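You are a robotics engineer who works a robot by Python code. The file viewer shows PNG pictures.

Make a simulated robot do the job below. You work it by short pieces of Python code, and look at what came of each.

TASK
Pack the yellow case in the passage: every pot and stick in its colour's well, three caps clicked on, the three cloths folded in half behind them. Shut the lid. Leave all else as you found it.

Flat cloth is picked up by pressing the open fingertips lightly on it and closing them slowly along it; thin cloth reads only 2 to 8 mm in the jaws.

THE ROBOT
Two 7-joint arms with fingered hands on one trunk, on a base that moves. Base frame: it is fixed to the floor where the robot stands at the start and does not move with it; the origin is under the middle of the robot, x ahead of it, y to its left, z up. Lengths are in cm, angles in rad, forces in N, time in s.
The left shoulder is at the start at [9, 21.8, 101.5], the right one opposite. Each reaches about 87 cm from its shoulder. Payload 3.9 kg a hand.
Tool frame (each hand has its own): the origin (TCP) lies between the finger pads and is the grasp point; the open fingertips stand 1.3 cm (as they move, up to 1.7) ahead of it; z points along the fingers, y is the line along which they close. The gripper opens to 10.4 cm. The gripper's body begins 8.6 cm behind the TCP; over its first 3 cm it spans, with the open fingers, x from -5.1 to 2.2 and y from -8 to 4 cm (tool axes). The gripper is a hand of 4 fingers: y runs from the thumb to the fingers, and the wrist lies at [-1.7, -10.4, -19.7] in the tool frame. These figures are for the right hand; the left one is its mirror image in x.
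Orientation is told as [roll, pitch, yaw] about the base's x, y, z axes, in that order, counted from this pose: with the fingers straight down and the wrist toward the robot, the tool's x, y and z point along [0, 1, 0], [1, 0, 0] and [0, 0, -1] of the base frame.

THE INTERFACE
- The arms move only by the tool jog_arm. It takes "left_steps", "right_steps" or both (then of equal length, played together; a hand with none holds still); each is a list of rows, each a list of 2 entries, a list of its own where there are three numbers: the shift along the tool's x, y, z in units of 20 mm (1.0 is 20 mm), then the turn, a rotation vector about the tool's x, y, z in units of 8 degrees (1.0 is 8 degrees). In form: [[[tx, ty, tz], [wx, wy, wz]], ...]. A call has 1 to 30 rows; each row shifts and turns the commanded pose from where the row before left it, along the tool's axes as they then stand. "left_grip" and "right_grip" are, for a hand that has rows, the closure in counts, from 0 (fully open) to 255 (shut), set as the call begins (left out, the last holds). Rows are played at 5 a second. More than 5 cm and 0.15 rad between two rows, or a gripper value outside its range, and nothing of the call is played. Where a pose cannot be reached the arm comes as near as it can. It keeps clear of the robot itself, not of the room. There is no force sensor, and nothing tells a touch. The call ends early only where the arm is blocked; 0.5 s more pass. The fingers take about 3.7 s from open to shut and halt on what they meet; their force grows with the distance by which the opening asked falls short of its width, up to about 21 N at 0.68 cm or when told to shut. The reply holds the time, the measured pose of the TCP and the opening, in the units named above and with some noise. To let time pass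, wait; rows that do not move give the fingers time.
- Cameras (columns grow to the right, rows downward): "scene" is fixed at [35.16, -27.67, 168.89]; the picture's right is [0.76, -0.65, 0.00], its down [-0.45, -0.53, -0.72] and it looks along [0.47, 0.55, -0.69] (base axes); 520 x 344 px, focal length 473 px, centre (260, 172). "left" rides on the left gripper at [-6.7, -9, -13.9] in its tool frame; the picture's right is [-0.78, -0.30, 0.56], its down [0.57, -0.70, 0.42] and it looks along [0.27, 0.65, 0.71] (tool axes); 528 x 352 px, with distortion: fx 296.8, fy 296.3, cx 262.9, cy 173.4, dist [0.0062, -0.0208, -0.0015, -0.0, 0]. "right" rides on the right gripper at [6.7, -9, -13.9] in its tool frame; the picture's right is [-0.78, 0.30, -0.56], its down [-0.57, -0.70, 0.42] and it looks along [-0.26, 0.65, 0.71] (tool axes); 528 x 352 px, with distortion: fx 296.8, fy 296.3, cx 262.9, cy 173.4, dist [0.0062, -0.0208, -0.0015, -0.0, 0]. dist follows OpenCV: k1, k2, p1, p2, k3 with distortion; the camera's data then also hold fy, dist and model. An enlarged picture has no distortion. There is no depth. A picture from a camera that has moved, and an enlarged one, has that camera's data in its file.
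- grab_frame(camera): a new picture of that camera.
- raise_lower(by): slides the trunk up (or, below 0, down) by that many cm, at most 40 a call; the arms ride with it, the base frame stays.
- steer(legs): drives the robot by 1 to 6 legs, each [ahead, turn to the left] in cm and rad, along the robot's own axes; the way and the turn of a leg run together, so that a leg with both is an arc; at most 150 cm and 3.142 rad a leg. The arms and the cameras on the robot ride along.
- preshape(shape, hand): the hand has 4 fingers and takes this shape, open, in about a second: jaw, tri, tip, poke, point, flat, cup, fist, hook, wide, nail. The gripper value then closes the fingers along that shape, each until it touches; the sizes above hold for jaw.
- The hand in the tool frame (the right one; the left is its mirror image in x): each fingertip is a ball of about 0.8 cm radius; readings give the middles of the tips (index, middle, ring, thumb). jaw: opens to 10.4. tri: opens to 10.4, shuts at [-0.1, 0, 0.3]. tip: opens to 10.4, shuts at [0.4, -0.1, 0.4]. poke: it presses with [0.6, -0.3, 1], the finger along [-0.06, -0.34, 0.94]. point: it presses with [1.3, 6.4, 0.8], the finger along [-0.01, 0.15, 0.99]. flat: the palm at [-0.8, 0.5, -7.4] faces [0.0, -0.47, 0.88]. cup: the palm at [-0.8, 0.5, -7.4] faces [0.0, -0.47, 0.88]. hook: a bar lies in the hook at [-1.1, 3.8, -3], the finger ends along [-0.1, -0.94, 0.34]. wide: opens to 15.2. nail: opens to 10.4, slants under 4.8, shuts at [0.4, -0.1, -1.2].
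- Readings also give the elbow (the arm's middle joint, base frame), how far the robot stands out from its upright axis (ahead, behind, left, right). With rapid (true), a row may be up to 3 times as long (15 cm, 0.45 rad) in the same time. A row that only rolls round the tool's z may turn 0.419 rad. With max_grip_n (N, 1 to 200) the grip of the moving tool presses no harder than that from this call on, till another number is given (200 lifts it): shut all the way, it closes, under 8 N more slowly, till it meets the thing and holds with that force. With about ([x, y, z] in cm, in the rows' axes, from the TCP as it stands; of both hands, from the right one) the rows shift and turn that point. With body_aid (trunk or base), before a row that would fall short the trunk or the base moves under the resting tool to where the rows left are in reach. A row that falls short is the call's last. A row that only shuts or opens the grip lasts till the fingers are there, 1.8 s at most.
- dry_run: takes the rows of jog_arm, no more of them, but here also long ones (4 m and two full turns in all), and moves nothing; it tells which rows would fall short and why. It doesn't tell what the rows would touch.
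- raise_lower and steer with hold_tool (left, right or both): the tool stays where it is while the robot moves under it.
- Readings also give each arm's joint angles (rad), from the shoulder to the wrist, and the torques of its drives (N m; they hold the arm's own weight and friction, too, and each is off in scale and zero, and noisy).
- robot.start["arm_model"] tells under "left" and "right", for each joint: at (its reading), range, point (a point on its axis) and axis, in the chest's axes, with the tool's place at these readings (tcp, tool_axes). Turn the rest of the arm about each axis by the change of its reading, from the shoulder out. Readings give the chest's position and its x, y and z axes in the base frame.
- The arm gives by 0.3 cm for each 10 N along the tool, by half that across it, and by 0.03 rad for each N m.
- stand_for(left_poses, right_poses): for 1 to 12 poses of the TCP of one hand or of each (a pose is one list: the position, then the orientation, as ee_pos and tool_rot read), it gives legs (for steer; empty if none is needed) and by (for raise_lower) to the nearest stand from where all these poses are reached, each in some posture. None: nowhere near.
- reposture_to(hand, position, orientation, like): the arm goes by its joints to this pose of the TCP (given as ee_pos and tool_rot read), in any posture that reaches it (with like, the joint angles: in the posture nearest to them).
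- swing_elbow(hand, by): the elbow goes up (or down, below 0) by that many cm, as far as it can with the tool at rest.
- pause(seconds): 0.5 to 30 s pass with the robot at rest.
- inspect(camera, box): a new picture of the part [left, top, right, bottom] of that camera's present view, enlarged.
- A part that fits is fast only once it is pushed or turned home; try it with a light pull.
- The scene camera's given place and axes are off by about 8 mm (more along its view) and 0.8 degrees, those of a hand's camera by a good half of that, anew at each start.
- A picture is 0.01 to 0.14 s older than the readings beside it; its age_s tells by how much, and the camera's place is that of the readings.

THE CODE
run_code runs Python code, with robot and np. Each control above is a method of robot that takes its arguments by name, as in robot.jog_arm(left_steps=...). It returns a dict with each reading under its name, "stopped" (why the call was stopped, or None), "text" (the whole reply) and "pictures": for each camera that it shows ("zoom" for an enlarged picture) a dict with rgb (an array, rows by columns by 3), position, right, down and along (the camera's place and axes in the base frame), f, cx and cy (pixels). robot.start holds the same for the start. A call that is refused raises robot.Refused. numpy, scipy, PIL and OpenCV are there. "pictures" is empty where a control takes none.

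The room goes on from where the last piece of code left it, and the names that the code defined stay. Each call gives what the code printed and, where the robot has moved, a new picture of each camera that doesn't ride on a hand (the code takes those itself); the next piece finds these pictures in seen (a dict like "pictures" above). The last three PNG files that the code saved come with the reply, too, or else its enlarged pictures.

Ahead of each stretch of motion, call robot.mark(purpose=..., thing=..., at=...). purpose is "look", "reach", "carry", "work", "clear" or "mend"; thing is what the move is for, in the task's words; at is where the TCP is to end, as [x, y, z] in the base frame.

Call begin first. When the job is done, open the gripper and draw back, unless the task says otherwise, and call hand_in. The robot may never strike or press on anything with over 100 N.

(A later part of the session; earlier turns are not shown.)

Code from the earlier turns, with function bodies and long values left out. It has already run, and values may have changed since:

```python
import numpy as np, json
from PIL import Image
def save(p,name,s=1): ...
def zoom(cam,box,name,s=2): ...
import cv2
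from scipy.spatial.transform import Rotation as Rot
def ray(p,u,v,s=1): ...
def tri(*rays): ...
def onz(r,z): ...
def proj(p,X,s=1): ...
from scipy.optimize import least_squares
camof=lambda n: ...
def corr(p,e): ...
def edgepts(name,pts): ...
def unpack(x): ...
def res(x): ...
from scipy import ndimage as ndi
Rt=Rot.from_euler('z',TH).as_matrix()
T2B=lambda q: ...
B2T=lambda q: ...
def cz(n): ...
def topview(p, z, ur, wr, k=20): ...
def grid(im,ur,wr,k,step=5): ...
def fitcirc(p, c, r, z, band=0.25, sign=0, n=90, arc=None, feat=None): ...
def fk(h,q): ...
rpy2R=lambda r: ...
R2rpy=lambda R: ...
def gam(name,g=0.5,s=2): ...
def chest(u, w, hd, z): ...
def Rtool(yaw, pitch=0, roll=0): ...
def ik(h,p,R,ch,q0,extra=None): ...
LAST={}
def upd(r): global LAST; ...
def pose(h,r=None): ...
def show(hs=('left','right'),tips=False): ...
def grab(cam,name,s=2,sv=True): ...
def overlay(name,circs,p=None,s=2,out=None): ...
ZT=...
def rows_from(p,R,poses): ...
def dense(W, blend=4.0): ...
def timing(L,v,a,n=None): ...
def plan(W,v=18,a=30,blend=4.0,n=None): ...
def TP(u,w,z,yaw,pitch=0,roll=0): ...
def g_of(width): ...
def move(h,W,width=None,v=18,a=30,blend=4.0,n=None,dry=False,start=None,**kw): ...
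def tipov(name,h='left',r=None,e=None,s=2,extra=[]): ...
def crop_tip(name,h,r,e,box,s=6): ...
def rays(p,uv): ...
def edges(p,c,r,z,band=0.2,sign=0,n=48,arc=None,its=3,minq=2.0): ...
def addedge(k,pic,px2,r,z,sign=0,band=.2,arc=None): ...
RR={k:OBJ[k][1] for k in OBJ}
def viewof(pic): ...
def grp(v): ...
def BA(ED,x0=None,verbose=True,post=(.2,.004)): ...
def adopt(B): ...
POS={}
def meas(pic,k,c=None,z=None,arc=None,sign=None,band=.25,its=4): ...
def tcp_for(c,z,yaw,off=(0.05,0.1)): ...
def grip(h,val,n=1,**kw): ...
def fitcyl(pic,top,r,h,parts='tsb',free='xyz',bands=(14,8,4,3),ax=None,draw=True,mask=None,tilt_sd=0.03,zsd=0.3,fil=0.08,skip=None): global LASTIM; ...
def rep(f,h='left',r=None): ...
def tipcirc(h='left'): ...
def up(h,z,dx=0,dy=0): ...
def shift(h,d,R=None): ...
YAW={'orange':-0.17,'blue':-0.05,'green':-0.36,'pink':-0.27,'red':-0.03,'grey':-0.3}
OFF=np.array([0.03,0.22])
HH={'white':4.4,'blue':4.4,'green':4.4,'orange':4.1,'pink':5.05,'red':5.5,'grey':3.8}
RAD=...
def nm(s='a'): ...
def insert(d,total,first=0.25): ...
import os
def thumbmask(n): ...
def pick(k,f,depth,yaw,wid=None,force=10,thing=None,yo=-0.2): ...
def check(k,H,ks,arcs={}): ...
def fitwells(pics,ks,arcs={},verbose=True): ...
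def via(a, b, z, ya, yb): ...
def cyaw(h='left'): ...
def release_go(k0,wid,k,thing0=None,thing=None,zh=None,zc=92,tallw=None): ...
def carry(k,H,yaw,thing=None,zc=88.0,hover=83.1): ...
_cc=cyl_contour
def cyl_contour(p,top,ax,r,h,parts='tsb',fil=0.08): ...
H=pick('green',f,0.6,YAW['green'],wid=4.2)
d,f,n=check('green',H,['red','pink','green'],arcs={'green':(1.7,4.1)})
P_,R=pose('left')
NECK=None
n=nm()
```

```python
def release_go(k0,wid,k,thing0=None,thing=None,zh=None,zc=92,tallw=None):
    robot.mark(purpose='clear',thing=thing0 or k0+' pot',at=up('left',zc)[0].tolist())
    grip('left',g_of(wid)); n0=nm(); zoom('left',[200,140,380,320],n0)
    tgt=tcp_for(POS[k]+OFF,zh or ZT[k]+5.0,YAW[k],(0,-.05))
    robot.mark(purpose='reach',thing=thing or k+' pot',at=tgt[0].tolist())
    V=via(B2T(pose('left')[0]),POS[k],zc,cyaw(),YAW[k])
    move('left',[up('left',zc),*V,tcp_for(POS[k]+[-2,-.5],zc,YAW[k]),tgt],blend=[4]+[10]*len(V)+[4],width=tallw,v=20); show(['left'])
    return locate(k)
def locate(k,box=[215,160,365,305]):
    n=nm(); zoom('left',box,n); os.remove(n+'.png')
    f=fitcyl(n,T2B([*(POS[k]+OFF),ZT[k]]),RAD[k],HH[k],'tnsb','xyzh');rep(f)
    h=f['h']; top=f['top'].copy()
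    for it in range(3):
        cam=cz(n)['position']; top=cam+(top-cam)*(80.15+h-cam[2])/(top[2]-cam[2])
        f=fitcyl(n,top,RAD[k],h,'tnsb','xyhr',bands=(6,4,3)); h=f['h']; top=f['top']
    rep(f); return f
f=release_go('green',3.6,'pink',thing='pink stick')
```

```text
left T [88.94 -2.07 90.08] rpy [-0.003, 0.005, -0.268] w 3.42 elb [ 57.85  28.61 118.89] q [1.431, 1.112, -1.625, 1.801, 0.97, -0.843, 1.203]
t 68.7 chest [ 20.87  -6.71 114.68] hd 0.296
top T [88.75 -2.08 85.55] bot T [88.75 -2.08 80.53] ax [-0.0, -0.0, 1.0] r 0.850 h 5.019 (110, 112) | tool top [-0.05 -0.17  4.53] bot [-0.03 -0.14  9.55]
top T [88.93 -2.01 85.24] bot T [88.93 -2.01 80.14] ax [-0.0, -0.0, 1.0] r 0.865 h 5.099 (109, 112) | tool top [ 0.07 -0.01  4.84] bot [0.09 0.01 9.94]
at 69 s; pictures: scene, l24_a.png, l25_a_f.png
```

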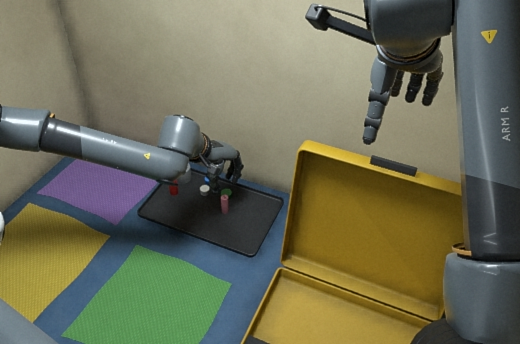

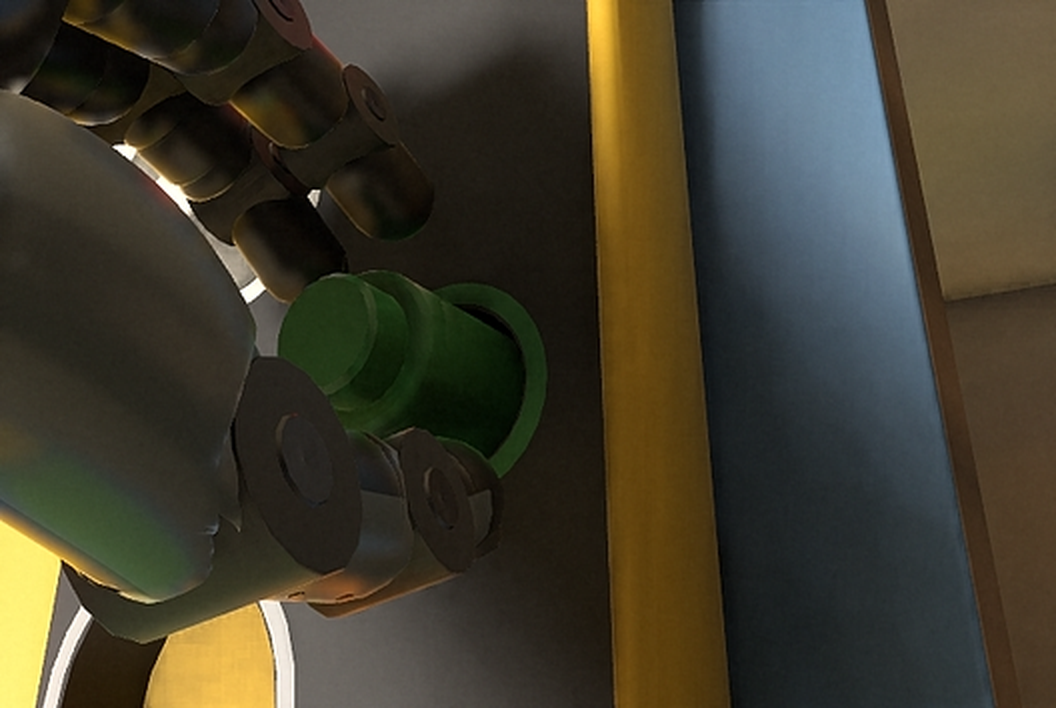

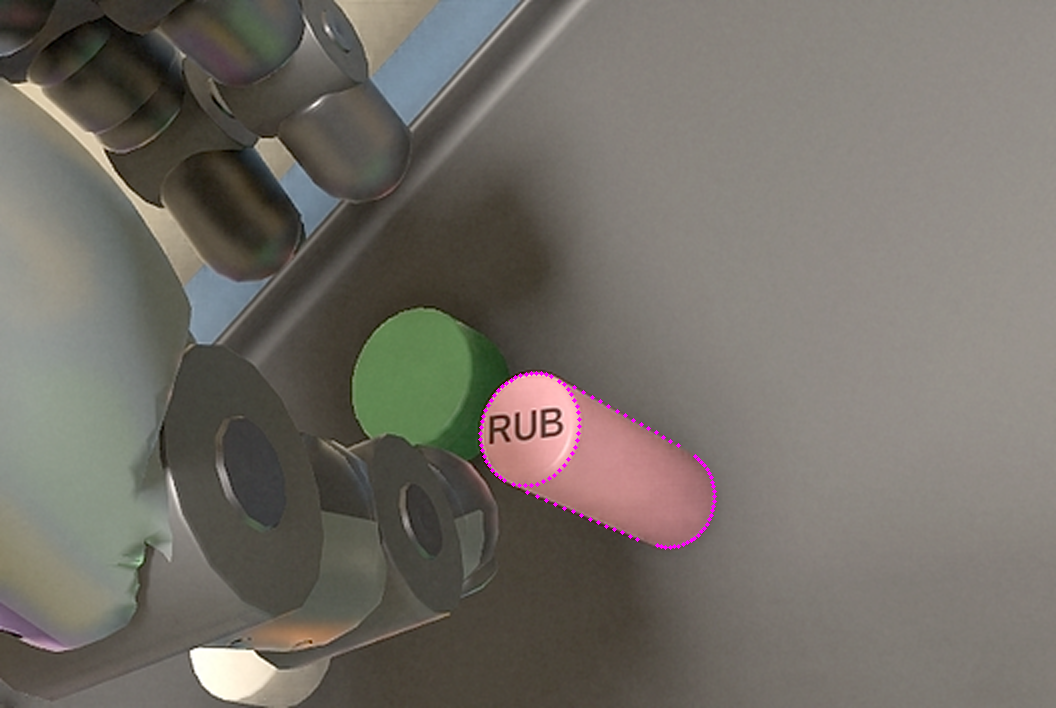

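```python
RAD['pink']=.862
H=pick('pink',f,0.75,YAW['pink'],wid=3.1,force=8,thing='pink stick',yo=0.05)
```

```text
left T [88.86 -2.1  84.84] rpy [0.003, 0.0, -0.27] w 0.86 elb [ 58.3   28.18 115.89] q [1.33, 1.054, -1.641, 1.747, 0.831, -0.792, 1.272]
   tips [[-0.84, 0.99, 0.39], [1.11, 0.85, 0.4], [2.93, -0.66, -5.37], [0.04, -1.92, 0.26]] tq [15.07, 6.86, 9.55, 0.65, -1.06, 0.25, -0.01]
t 71.5 chest [ 20.89  -6.72 114.68] hd 0.296
tipcirc [ 0.05 -0.33  1.59]
top T [88.76 -1.87 85.24] bot T [88.83 -1.94 80.14] ax [-0.015, 0.012, 1.0] r 0.862 h 5.099 (59, 88) | tool top [ 0.19 -0.16 -0.4 ] bot [ 0.13 -0.07  4.7 ]
at 71 s; pictures: scene, l26_a_f.png
```

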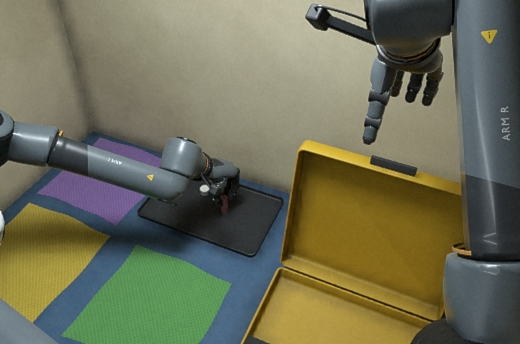

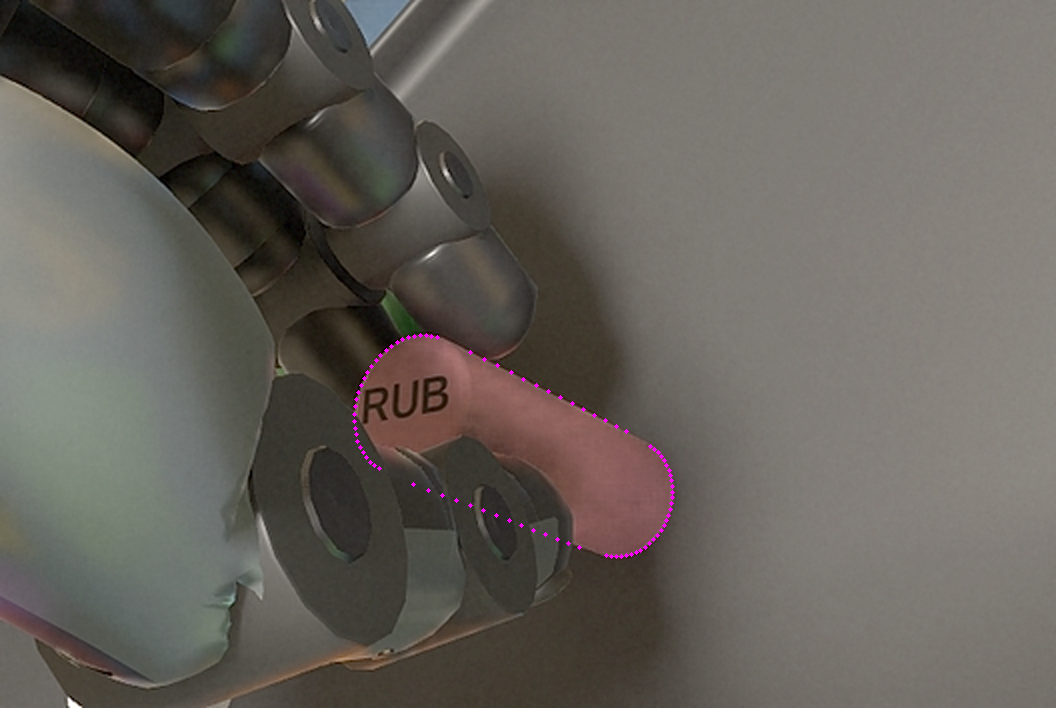

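```python
WOFF=np.array([.24,-.02])
carry('pink',H,-1.25,thing='pink stick')
d,f,n=check('pink',H,['red','pink'],arcs={'pink':(1.7,4.1)})
```

```text
left T [ 51.15 -51.6   87.75] rpy [0.0, -0.009, -1.255] w 0.64 elb [ 54.11  -6.45 112.12] q [1.571, -0.211, -1.494, 1.269, 0.962, -0.888, 0.932]
   tips [[-0.8, 0.79, 0.39], [1.09, 0.93, 0.31], [2.95, -0.61, -6.36], [0.13, -1.6, 0.26]] tq [10.25, 4.31, 9.08, 1.49, -1.36, 0.54, 0.02]
t 76.9 chest [ 20.86  -6.75 114.83] hd 0.296
wells [('pink', 60), ('pink', 60)] [0.323, -0.103, -0.122, 0.0, 0.0, 0.0] rms 0.011
top T [ 51.43 -51.64  88.14] bot T [ 50.92 -51.23  83.08] ax [0.099, -0.08, 0.992] r 0.862 h 5.099 (49, 88) | tool top [ 0.26  0.12 -0.39] bot [-0.1  -0.47  4.66]
top T [ 51.45 -51.66  88.11] bot T [ 50.94 -51.24  83.05] ax [0.101, -0.082, 0.992] r 0.862 h 5.099 (51, 88) | tool top [ 0.27  0.15 -0.36] bot [-0.09 -0.45  4.69]
well [ 51.54 -51.65  82.31] delta [ 0.55 -0.36 -0.75]
at 77 s; pictures: scene, l27_a_f.png
```

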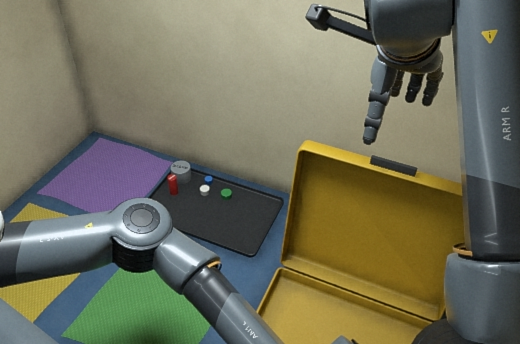

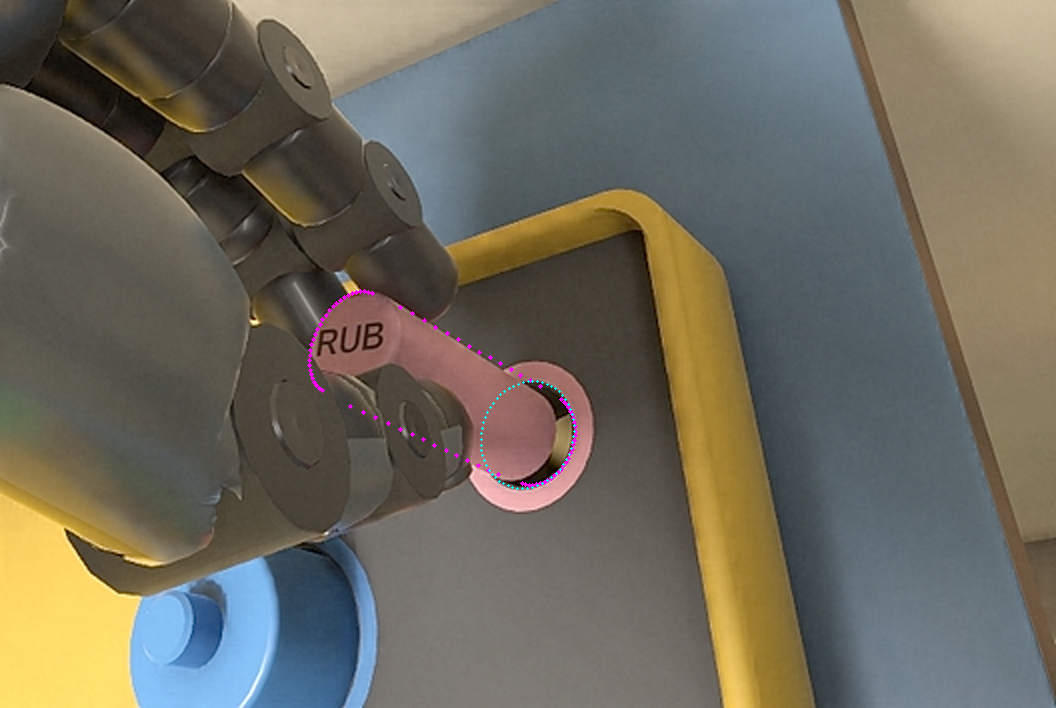

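```python
zoom('left',[235,185,325,275],'l27_b');
def manfit(pic,pts,top,r,h,parts='tsb',free='xya'):
    p=cz(pic); pts=np.array(pts,float)
    sd=np.array([2,2,.3 if 'z' in free else 1e-4,.1,.1])
    def f(y):
        x=y*sd; a=np.array([x[3],x[4],1.]);a/=np.linalg.norm(a)
        X,T=cyl_contour(p,top+x[:3],a,r,h,parts); uv=proj(p,X,2); t=proj(p,X+T*.01,2)-uv; t/=np.linalg.norm(t,axis=1)[:,None]
        i=np.argmin(np.linalg.norm(pts[:,None]-uv[None],axis=2),1); e=pts-uv[i]
        return np.r_[(e[:,0]*t[i,1]-e[:,1]*t[i,0])/1.5,y]
    s=least_squares(f,np.zeros(5)); x=s.x*sd; a=np.array([x[3],x[4],1.]);a/=np.linalg.norm(a)
    return top+x[:3],a
P_,R=pose('left')
t0,a0=manfit(n,[(312,350),(325,310),(360,291),(420,320),(470,350),(520,380),(548,400),(557,430),(545,465),(513,481),(480,470)],P_+R@[.27,.15,-.37],.862,5.1)
print(B2T(t0),B2T(a0))
f=fitcyl('l27_b',t0,.862,5.1,'tsb','xya',ax=a0,bands=(6,4,3),skip=thumbmask('l27_b'));rep(f)
meas('l27_b','Wpink',c=[51.54,-51.65],z=82.31,arc=(1.2,4.4));
```

```text
[ 51.38 -51.64  88.12] [ 0.01 -0.05  1.  ]
top T [ 51.34 -51.62  88.12] bot T [ 51.36 -51.42  83.03] ax [-0.005, -0.04, 0.999] r 0.862 h 5.100 (60, 88) | tool top [ 0.18  0.08 -0.37] bot [ 0.26 -0.16  4.72]
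Wpink: at z=82.31 c=[ 51.54 -51.64] r=1.033 n=72 | by radius [ 51.4  -51.54  82.58]
at 77 s; pictures: l27_b.png, l27_b_f.png
```

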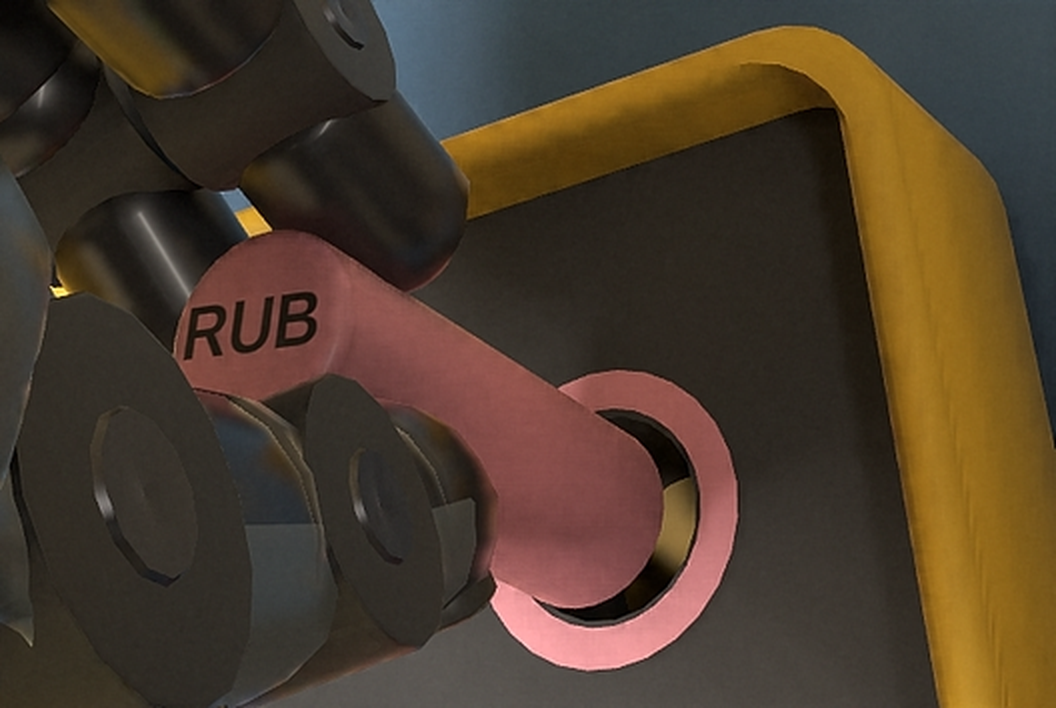

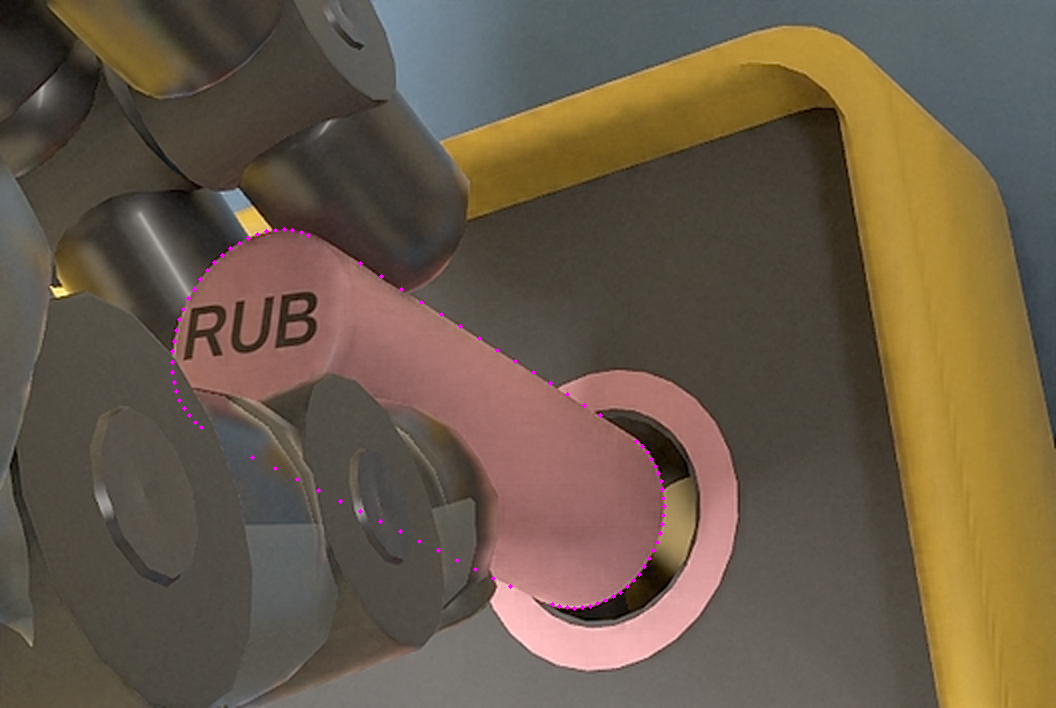

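```python
insert([.16,-.17],2.8)
n=nm(); zoom('left',[200,140,380,320],n);
```

```text
aim [ 51.31 -51.77  84.95]
left T [ 51.17 -51.62  87.73] rpy [0.0, -0.009, -1.255] w 0.64 elb [ 54.12  -6.44 112.01] q [1.571, -0.213, -1.496, 1.269, 0.962, -0.887, 0.932]
   tips [[-0.8, 0.79, 0.39], [1.09, 0.93, 0.31], [2.95, -0.61, -6.36], [0.13, -1.6, 0.26]] tq [10.24, 4.03, 9.11, 1.16, -1.19, 0.55, -0.04]
t 77.5 chest [ 20.87  -6.75 114.82] hd 0.296
at 77 s; pictures: scene, l28_a.png
```

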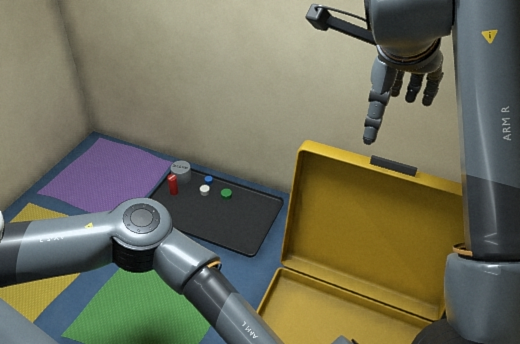

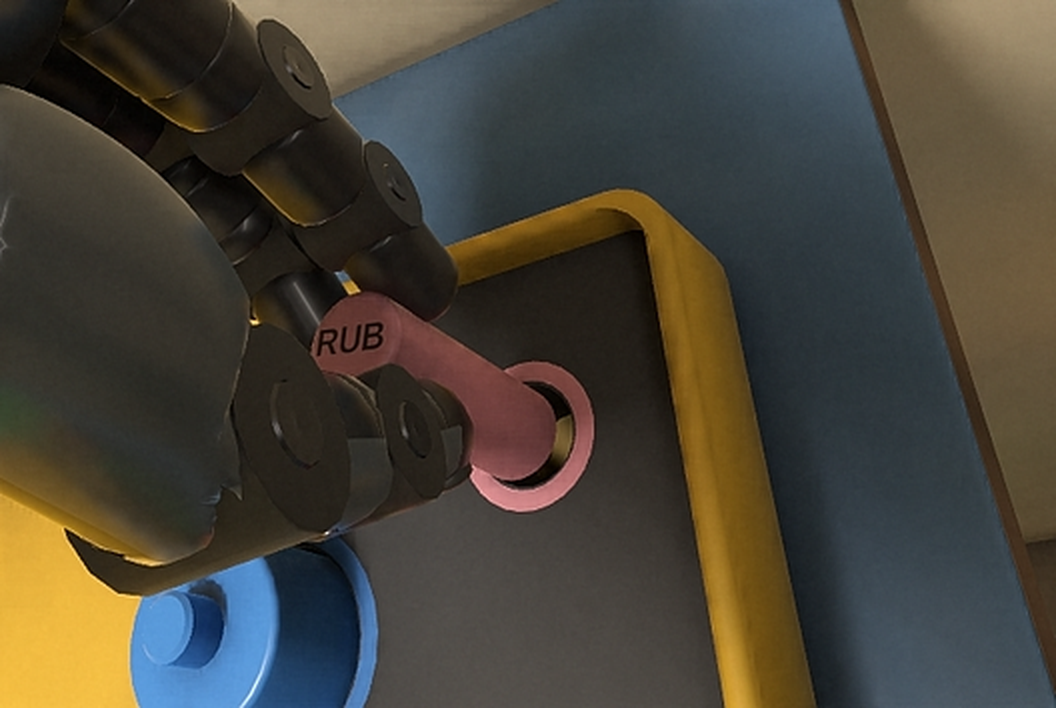

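```python
print(LAST['text'])
print([k for k in LAST])
```

```text
t: 77.5
left_ee_pos: [68.7, -23.74, 87.73]
left_tool_rot: [0.0, -0.009, -0.798]
left_width: 0.64
left_shape: tri
left_fingertips: [[-0.8, 0.79, 0.39], [1.09, 0.93, 0.31], [2.95, -0.61, -6.36], [0.13, -1.6, 0.26]]
left_joint angles: [1.571, -0.213, -1.496, 1.269, 0.962, -0.887, 0.932]
left_joint torques: [10.24, 4.03, 9.11, 1.16, -1.19, 0.55, -0.04]
left_elbow: [51.41, 18.1, 112.01]
left hand out of reach, approached as far as the arm can: row 2 (row 2: the arm would meet the robot's body; short by 0.6 cm and 0.0 rad)
right_ee_pos: [82.15, 0.14, 131.57]
right_tool_rot: [0.0, -0.004, 0.288]
right_width: 10.36
right_shape: jaw
right_fingertips: [[1.24, 5.89, 0.33], [-1.12, 5.99, 0.33], [-3.5, 5.98, 0.03], [0.03, -6.02, 0.13]]
right_joint angles: [1.712, 1.171, -0.714, 1.307, -1.789, 1.819, -2.667]
right_joint torques: [17.6, 4.52, 4.47, -1.0, 0.3, -0.52, 0.01]
right_elbow: [60.71, -26.79, 128.09]
left joints allow a turn about the tool's z of: [0.349, 0.0]
trunk travel left (down, up): [-60.0, 34.0]
robot x, y, heading: [21.6, 3.15, 0.297]
stands out: [65.0, 24.0, 30.0, 48.0]
chest position: [21.71, 3.15, 114.82]
chest axes: [[0.9566, 0.2915, -0.0001], [-0.2915, 0.9566, 0.0002], [0.0002, -0.0002, 1.0]]
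['stopped', 'text', 't', 'left_ee_pos', 'left_tool_rot', 'left_width', 'left_shape', 'left_fingertips', 'left_joint angles', 'left_joint torques', 'left_elbow', 'left hand out of reach, approached as far as the arm can', 'right_ee_pos', 'right_tool_rot', 'right_width', 'right_shape', 'right_fingertips', 'right_joint angles', 'right_joint torques', 'right_elbow', "left joints allow a turn about the tool's z of", 'trunk travel left (down, up)', 'robot x, y, heading', 'stands out', 'chest position', 'chest axes', 'pictures']
at 77 s; pictures: none, as the robot has not moved
```

```python
def upd(r):
    global LAST
    LAST=r
    if r.get('stopped'): print('STOPPED:',r['stopped'])
    for k in r:
        if 'out of reach' in k or 'block' in k or 'short' in k: print('!!',k,r[k])
    return r
def short(r): return bool(r.get('stopped')) or any('out of reach' in k for k in r)
def move(h,W,width=None,v=18,a=30,blend=4.0,n=None,dry=False,start=None,**kw):
    st=start or pose(h); rows=rows_from(*st,plan([st]+list(W),v,a,blend,n))
    if dry: return robot.dry_run(**{h+'_steps':rows[:30]})
    for i in range(0,len(rows),30):
        args={h+'_steps':rows[i:i+30],**kw}
        if width is not None: args[h+'_grip']=g_of(width)
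        r=upd(robot.jog_arm(**args))
        if short(r): break
    return r
P_,R=pose('left'); loc=R.T@(f['bot']+f['ax']*.7-P_); 
def at_point(loc,X,R2): return (np.array(X)-R2@loc,R2)
for dy in(-.15,-.25,-.33):
    R2=Rot.from_euler('z',dy).as_matrix()@R
    W=[at_point(loc,T2B([51.52,-51.62,83.4]),R2),at_point(loc,T2B([51.52,-51.62,80.9]),R2)]
    print(dy,move('left',W,v=6,blend=.3,dry=True)['text'][:250])
```

```text
-0.15 left hand would fall short: row 6, 7 (row 6: the arm would meet the robot's body; short by 0.8 cm and 0.0 rad; the last pose is in reach with the trunk moved by -5.0 cm; with body_aid the robot looks for a place from which the rows are in reach)
left
-0.25 left hand would fall short: row 8 (row 8: the arm would meet the robot's body; short by 1.1 cm and 0.0 rad; the last pose is in reach with the trunk moved by -5.0 cm; with body_aid the robot looks for a place from which the rows are in reach)
left fi
-0.33 left hand would fall short: row 9 (row 9: the arm would meet the robot's body; short by 1.2 cm and 0.0 rad; the last pose is in reach with the trunk moved by -5.0 cm; with body_aid the robot looks for a place from which the rows are in reach)
left fi
at 77 s; pictures: scene
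```

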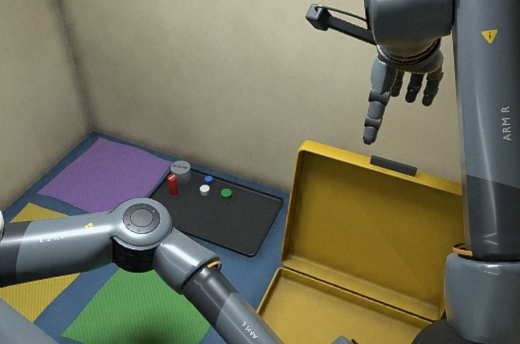

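```python
R2=Rot.from_euler('z',-.15).as_matrix()@R
topl=R.T@(f['top']-P_); axl=R.T@f['ax']
move('left',[at_point(loc,T2B([51.52,-51.62,83.5]),R2)],v=6); show(['left'],True)
n=nm(); zoom('left',[235,185,325,275],n); os.remove(n+'.png')
P_,R=pose('left'); f=fitcyl(n,P_+R@topl,.862,5.1,'tsb','xya',ax=R@axl,bands=(5,4,3),skip=thumbmask(n));rep(f)
meas(n,'Wpink',c=[51.54,-51.65],z=82.35,arc=(1.2,4.2));
```

```text
left T [ 51.28 -51.78  87.52] rpy [0.0, -0.007, -1.405] w 0.64 elb [ 54.28  -6.54 113.39] q [1.625, -0.199, -1.524, 1.244, 1.119, -0.771, 0.738]
   tips [[-0.8, 0.79, 0.39], [1.09, 0.93, 0.31], [2.95, -0.61, -6.36], [0.13, -1.6, 0.26]] tq [11.21, 4.94, 9.29, 0.79, -1.28, 0.52, 0.05]
t 79.0 chest [ 20.89  -6.75 114.8 ] hd 0.296
top T [ 51.44 -51.79  87.91] bot T [ 51.51 -51.61  82.82] ax [-0.012, -0.037, 0.999] r 0.862 h 5.100 (59, 88) | tool top [ 0.16  0.04 -0.39] bot [ 0.25 -0.17  4.7 ]
Wpink: at z=82.35 c=[ 51.53 -51.66] r=1.030 n=72 | by radius [ 51.43 -51.57  82.57]
at 79 s; pictures: scene, l29_a_f.png
```

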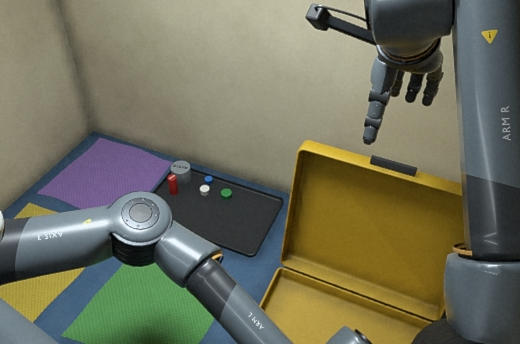

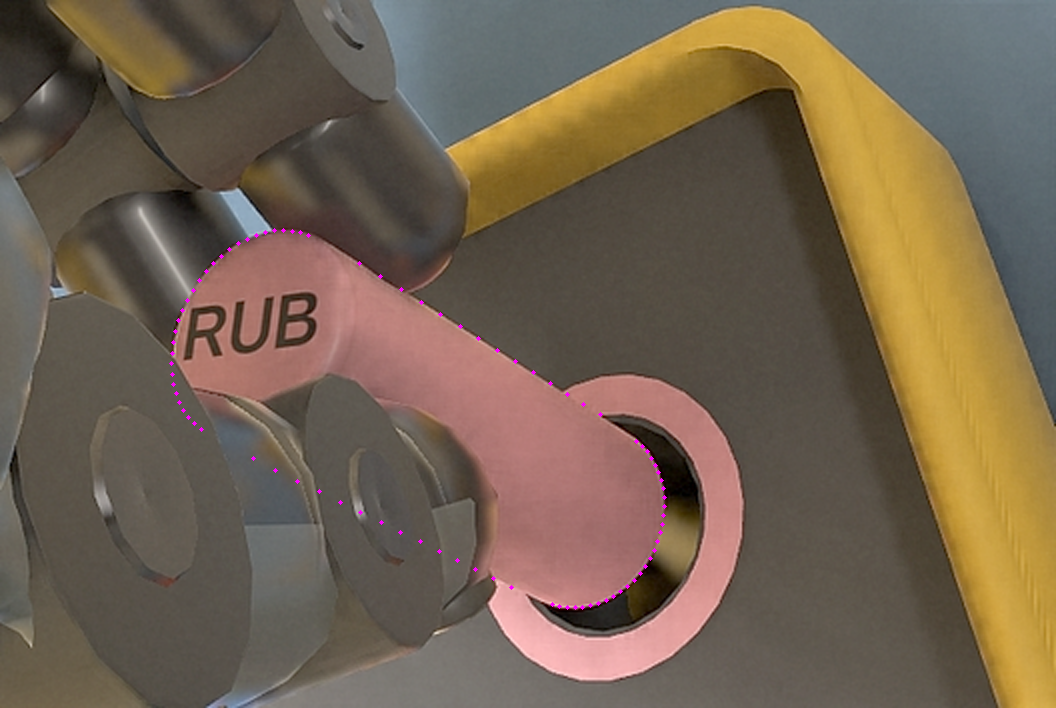

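```python
upd(robot.raise_lower(by=-2.6)); show(['left'],True)
n=nm(); zoom('left',[200,140,380,320],n);
```

```text
left T [ 51.32 -51.73  84.98] rpy [0.002, -0.007, -1.405] w 0.7 elb [ 54.36  -6.58 110.89] q [1.634, -0.195, -1.524, 1.246, 1.126, -0.771, 0.74]
   tips [[-0.8, 0.79, 0.39], [1.08, 0.79, 0.38], [2.95, -0.61, -6.36], [-0.07, -1.59, 0.24]] tq [9.94, 4.69, 8.31, 0.59, -1.07, 0.46, 0.03]
t 80.0 chest [ 20.85  -6.69 112.03] hd 0.296
at 80 s; pictures: scene, l30_a.png
```

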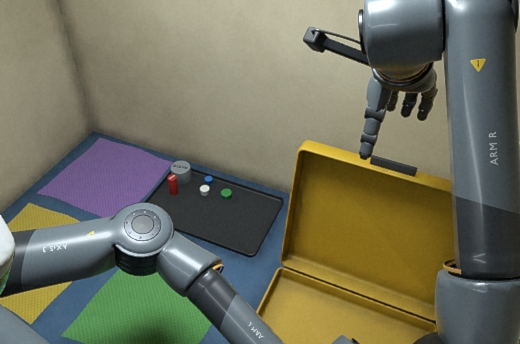

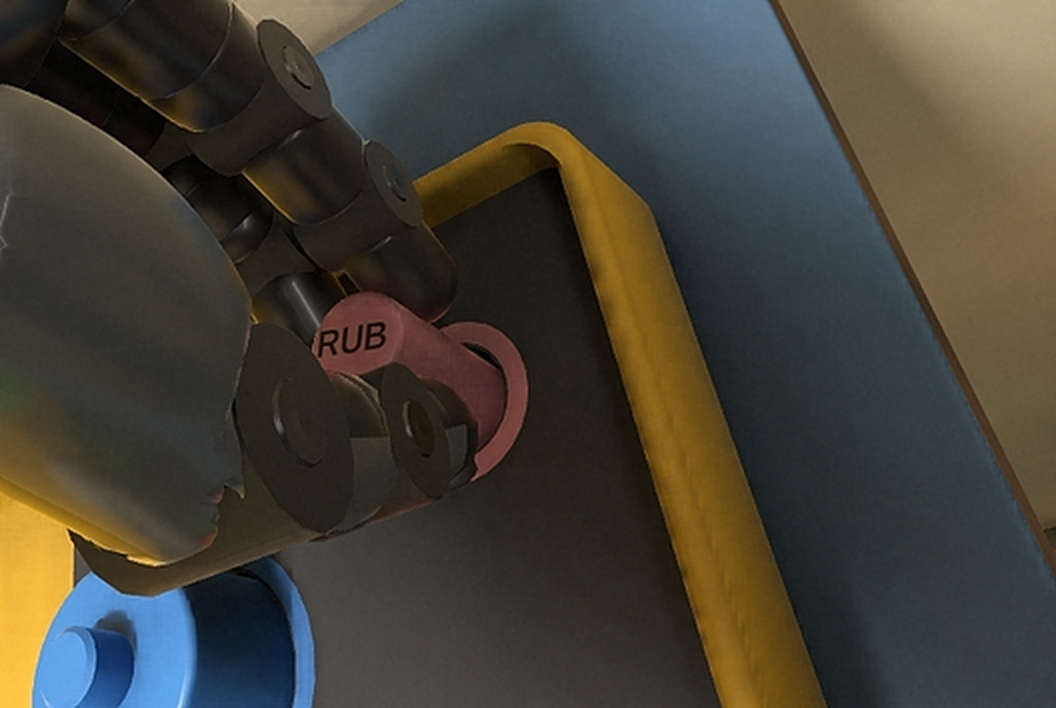

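```python
print(move('left',[up('left',92),tcp_for([72,-13],92,-.6),tcp_for(POS['red'],91,0)],dry=True,v=20)['text'][:200])
f=release_go('pink',3.0,'red',thing0='pink stick',thing='red stick')
```

```text
every row is in reach
left fingertips at the last pose, as now bent (base frame): [[75.3, 50.2, 90.5], [74.3, 51.8, 90.6], [72.3, 53.0, 97.3], [72.7, 49.8, 90.6]]
left T [88.96 12.88 90.68] rpy [-0.004, 0.003, -0.026] w 2.9 elb [ 51.42  35.45 119.2 ] q [1.433, 1.45, -1.646, 1.918, 1.033, -0.848, 1.203]
t 87.3 chest [ 20.88  -6.7  112.15] hd 0.296
top T [89.02 12.9  85.74] bot T [89.02 12.9  80.18] ax [0.0, -0.0, 1.0] r 1.100 h 5.560 (100, 112) | tool top [0.04 0.08 4.94] bot [ 0.06  0.09 10.5 ]
top T [89.04 12.9  85.72] bot T [89.04 12.9  80.15] ax [0.0, -0.0, 1.0] r 1.101 h 5.564 (100, 112) | tool top [0.05 0.09 4.96] bot [ 0.07  0.11 10.53]
at 87 s; pictures: scene, l31_a.png, l32_a_f.png
```

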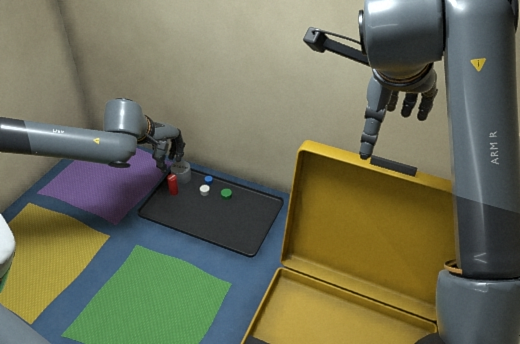

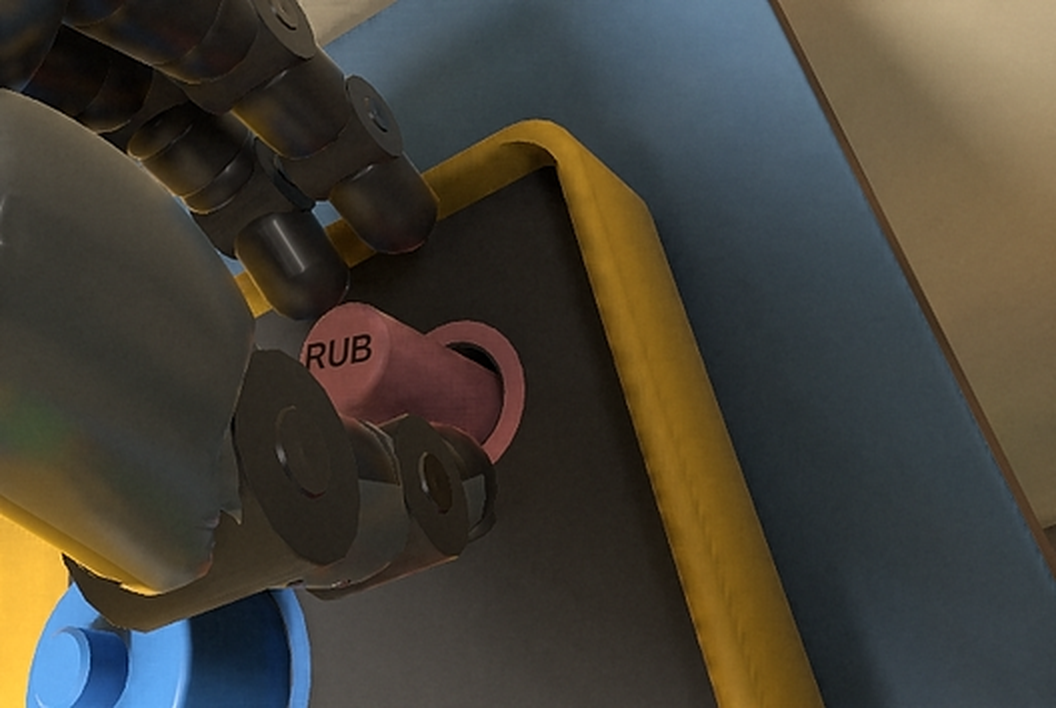

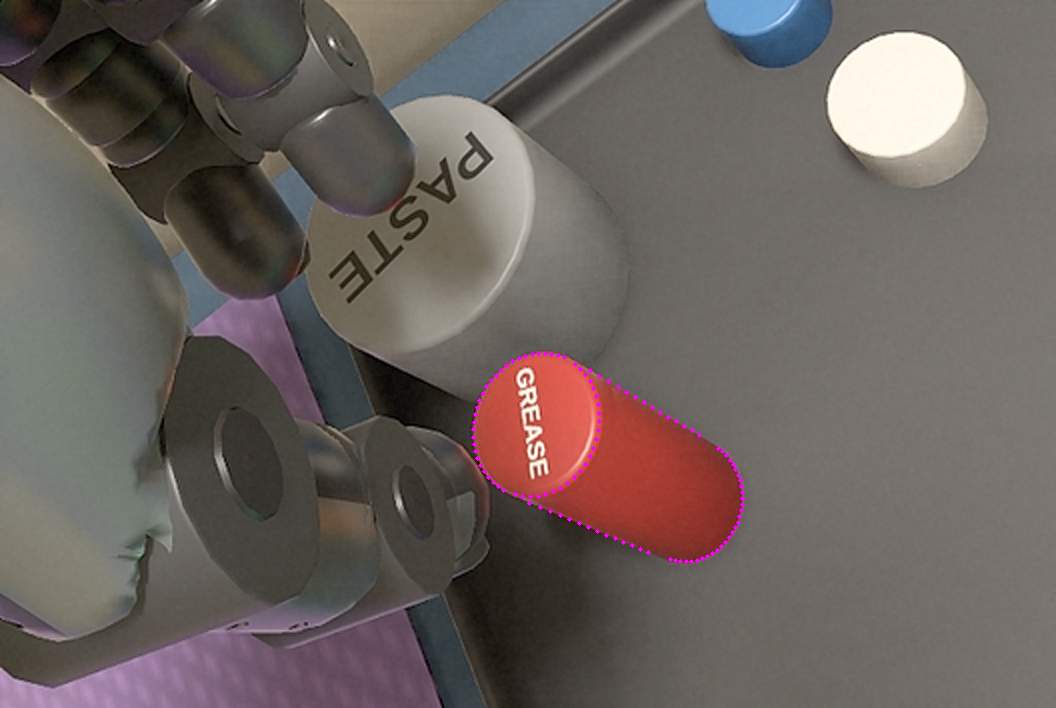

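```python
def fitheld(pic,top,ax,r,h,bands=(8,5,3),free='xya',zsd=.2,parts='tsb'):
    # like fitcyl, but the foot's edge must go from light to dark (it is seen against the well)
    p=cz(pic); img=np.asarray(p['rgb']).astype(float); img=ndi.gaussian_filter(255*(img/255)**0.6,(0.8,0.8,0)); skip=thumbmask(pic)
    x=np.zeros(5); sd=np.array([1,1,zsd if 'z' in free else 1e-4,.05,.05]); ax=np.array(ax)
    def model(x):
        a=ax+[x[3],x[4],0]; return cyl_contour(p,top+x[:3],a/np.linalg.norm(a),r,h,parts)
    for band in bands:
        X,T=model(x); uv=proj(p,X); t=proj(p,X+T*.01)-uv; t/=np.linalg.norm(t,axis=1)[:,None]; nr=np.c_[-t[:,1],t[:,0]]
        hh=(top+x[:3]-X)@ax; cen=proj(p,top+x[:3]-hh[:,None]*ax); nr*=np.sign(((uv-cen)*nr).sum(1))[:,None]
        ss=np.arange(-band,band+.01,.25); obs=[];ok=[]
        for i in range(len(uv)):
            L=uv[i]+ss[:,None]*nr[i]
            v=np.stack([ndi.map_coordinates(img[...,j],[L[:,1],L[:,0]],order=1,mode='nearest') for j in range(3)],1)
            dv=ndi.gaussian_filter1d(v,2,axis=0,order=1,mode='nearest'); gq=np.linalg.norm(dv,axis=1)*4
            if hh[i]>h*.95: gq=gq*(dv.sum(1)<0)
            j=np.argmax(gq*np.exp(-.5*(ss/band)**2)); obs.append(L[j]); ok.append(1<j<len(ss)-2 and gq[j]>2 and not skip(*(L[j]*2)))
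        obs=np.array(obs);ok=np.array(ok)
        def f(y):
            e=(((proj(p,model(y*sd)[0])-obs)*nr).sum(1)/0.8)[ok]; c=max(1,band/4)
            return np.r_[np.sign(e)*c*np.sqrt(np.log1p((e/c)**2)),y]
        s=least_squares(f,x/sd); x=s.x*sd
    im=cv2.resize((255*(np.asarray(p['rgb'])/255)**0.7).astype(np.uint8),None,fx=2,fy=2,interpolation=cv2.INTER_CUBIC)
    for u,v in proj(p,model(x)[0],2): cv2.circle(im,(int(round(u)),int(round(v))),2,(255,0,255),-1)
    global LASTIM; LASTIM=im; Image.fromarray(im).save(pic+'_f.png')
    a=ax+[x[3],x[4],0];a/=np.linalg.norm(a); tp=top+x[:3]
    return dict(top=tp,ax=a,r=r,h=h,bot=tp-a*h,inl=(int((np.abs(s.fun[:-5])<1.1).sum()),len(uv)))
def check(k,H,ks,arcs={}):
    n=nm(); grab('left',n[:-2],sv=False); zoom('left',[200,140,380,320],n); os.remove(n+'.png')
    WW=fitwells([n[:-2],n],ks,arcs); P_,R=pose('left'); ax=R@(H['top']-H['bot']); ax/=np.linalg.norm(ax)
    f=fitheld(n,P_+R@(H['top']+[0,0,.03]),ax,RAD[k],H['h']); rep(f)
    im=LASTIM.copy(); an=np.linspace(0,2*np.pi,60); c=WW[k]
    for u,v in proj(cz(n),np.c_[c[0]+RR['W'+k]*np.cos(an),c[1]+RR['W'+k]*np.sin(an),np.full(60,c[2])]@Rt.T,2): cv2.circle(im,(int(round(u)),int(round(v))),1,(0,255,255),-1)
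    Image.fromarray(im).save(n+'_f.png')
    d=c-B2T(f['bot']+f['ax']*0.6); d[2]=c[2]-B2T(f['bot'])[2]; print('well',c,'delta',d)
    return d,f,n
H=pick('red',f,0.75,YAW['red'],wid=3.5,force=8,thing='red stick',yo=0.0)
carry('red',H,-1.22,thing='red stick')
d,f,n=check('red',H,['red'],arcs={'red':(1.5,4.3)})
```

```text
left T [89.09 12.84 85.29] rpy [0.003, -0.004, -0.028] w 1.2 elb [ 52.5   34.93 117.19] q [1.354, 1.389, -1.702, 1.869, 0.881, -0.768, 1.312]
   tips [[-0.82, 1.41, 0.45], [1.03, 1.38, 0.3], [3.02, -0.61, -5.59], [0.14, -1.67, 0.34]] tq [12.97, 6.58, 9.56, -0.07, -1.19, 0.23, -0.01]
t 90.0 chest [ 20.87  -6.71 112.12] hd 0.296
tipcirc [0.08 0.   1.67]
top T [89.32 13.01 85.72] bot T [88.87 12.74 80.18] ax [0.08, 0.048, 0.996] r 1.100 h 5.564 (63, 88) | tool top [ 0.18  0.23 -0.42] bot [-0.11 -0.23  5.11]
left T [ 51.29 -43.57  88.14] rpy [-0.005, 0.007, -1.225] w 1.04 elb [ 58.91  -0.32 116.01] q [1.726, 0.113, -1.585, 1.723, 0.986, -0.873, 1.187]
   tips [[-0.82, 1.41, 0.45], [1.09, 1.27, 0.5], [2.96, -0.5, -6.41], [0.14, -1.67, 0.34]] tq [10.8, 7.1, 10.02, 0.15, -1.36, 0.4, 0.0]
t 95.5 chest [ 20.88  -6.74 112.07] hd 0.296
wells [('red', 57), ('red', 59)] [0.319, -0.087, -0.086, 0.0, 0.0, 0.0] rms 0.02
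top T [ 51.45 -43.74  88.53] bot T [ 51.27 -43.47  82.98] ax [0.032, -0.048, 0.998] r 1.100 h 5.564 (58, 88) | tool top [ 0.09  0.21 -0.39] bot [ 0.05 -0.06  5.16]
well [ 51.46 -43.64  82.34] delta [ 0.17 -0.14 -0.64]
at 96 s; pictures: scene, l33_a_f.png, l34_a_f.png
```

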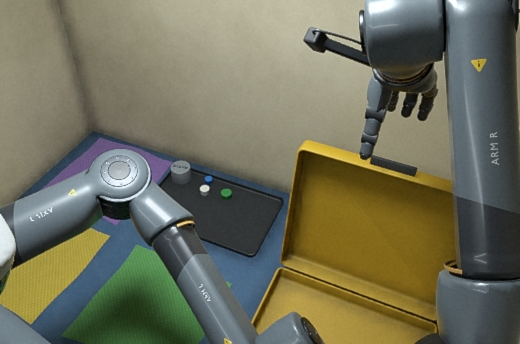

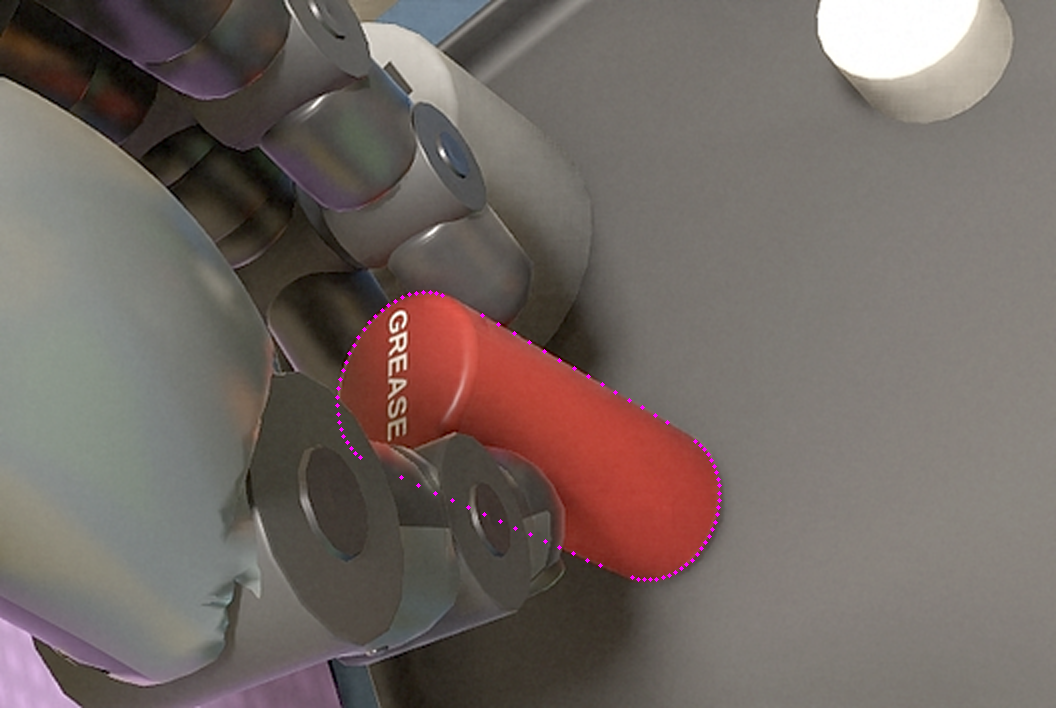

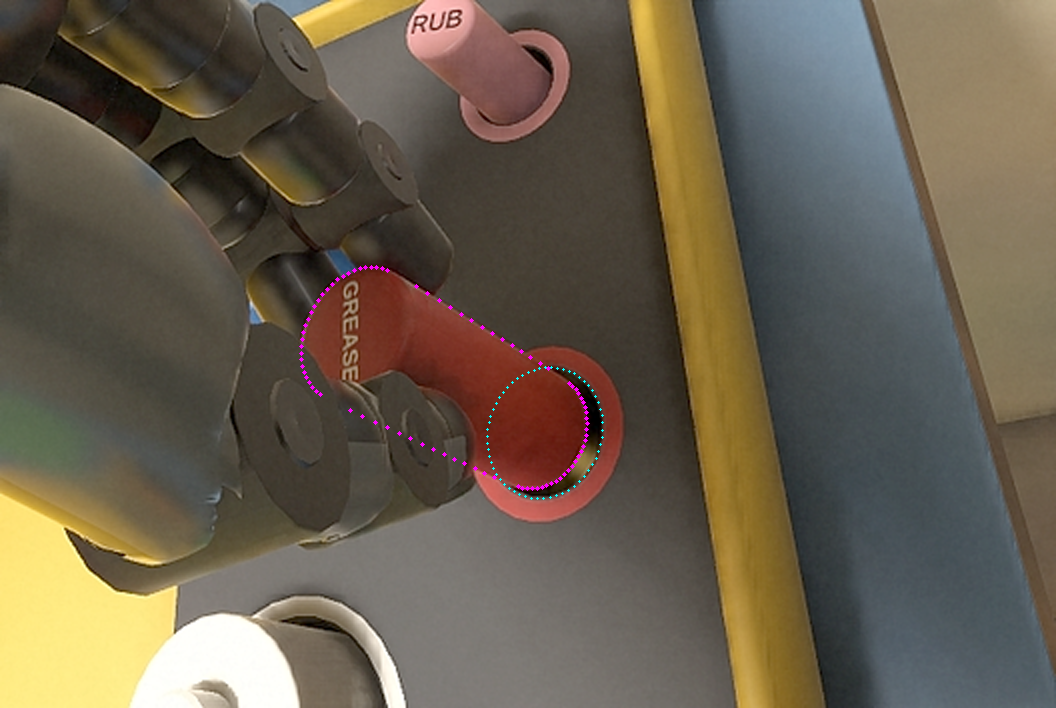

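```python
insert([.16,-.13],2.72)
n=nm(); zoom('left',[200,140,380,320],n);
```

```text
aim [ 51.45 -43.7   85.42]
left T [ 51.44 -43.71  85.46] rpy [-0.005, 0.007, -1.225] w 1.0 elb [ 58.86  -0.61 114.32] q [1.681, 0.082, -1.628, 1.686, 0.927, -0.848, 1.206]
   tips [[-0.82, 1.41, 0.45], [1.09, 1.27, 0.5], [2.96, -0.5, -6.41], [0.01, -1.78, 0.31]] tq [11.03, 5.57, 9.97, 0.18, -1.34, 0.39, 0.05]
t 97.1 chest [ 20.88  -6.74 112.07] hd 0.296
at 97 s; pictures: scene, l35_a.png
```

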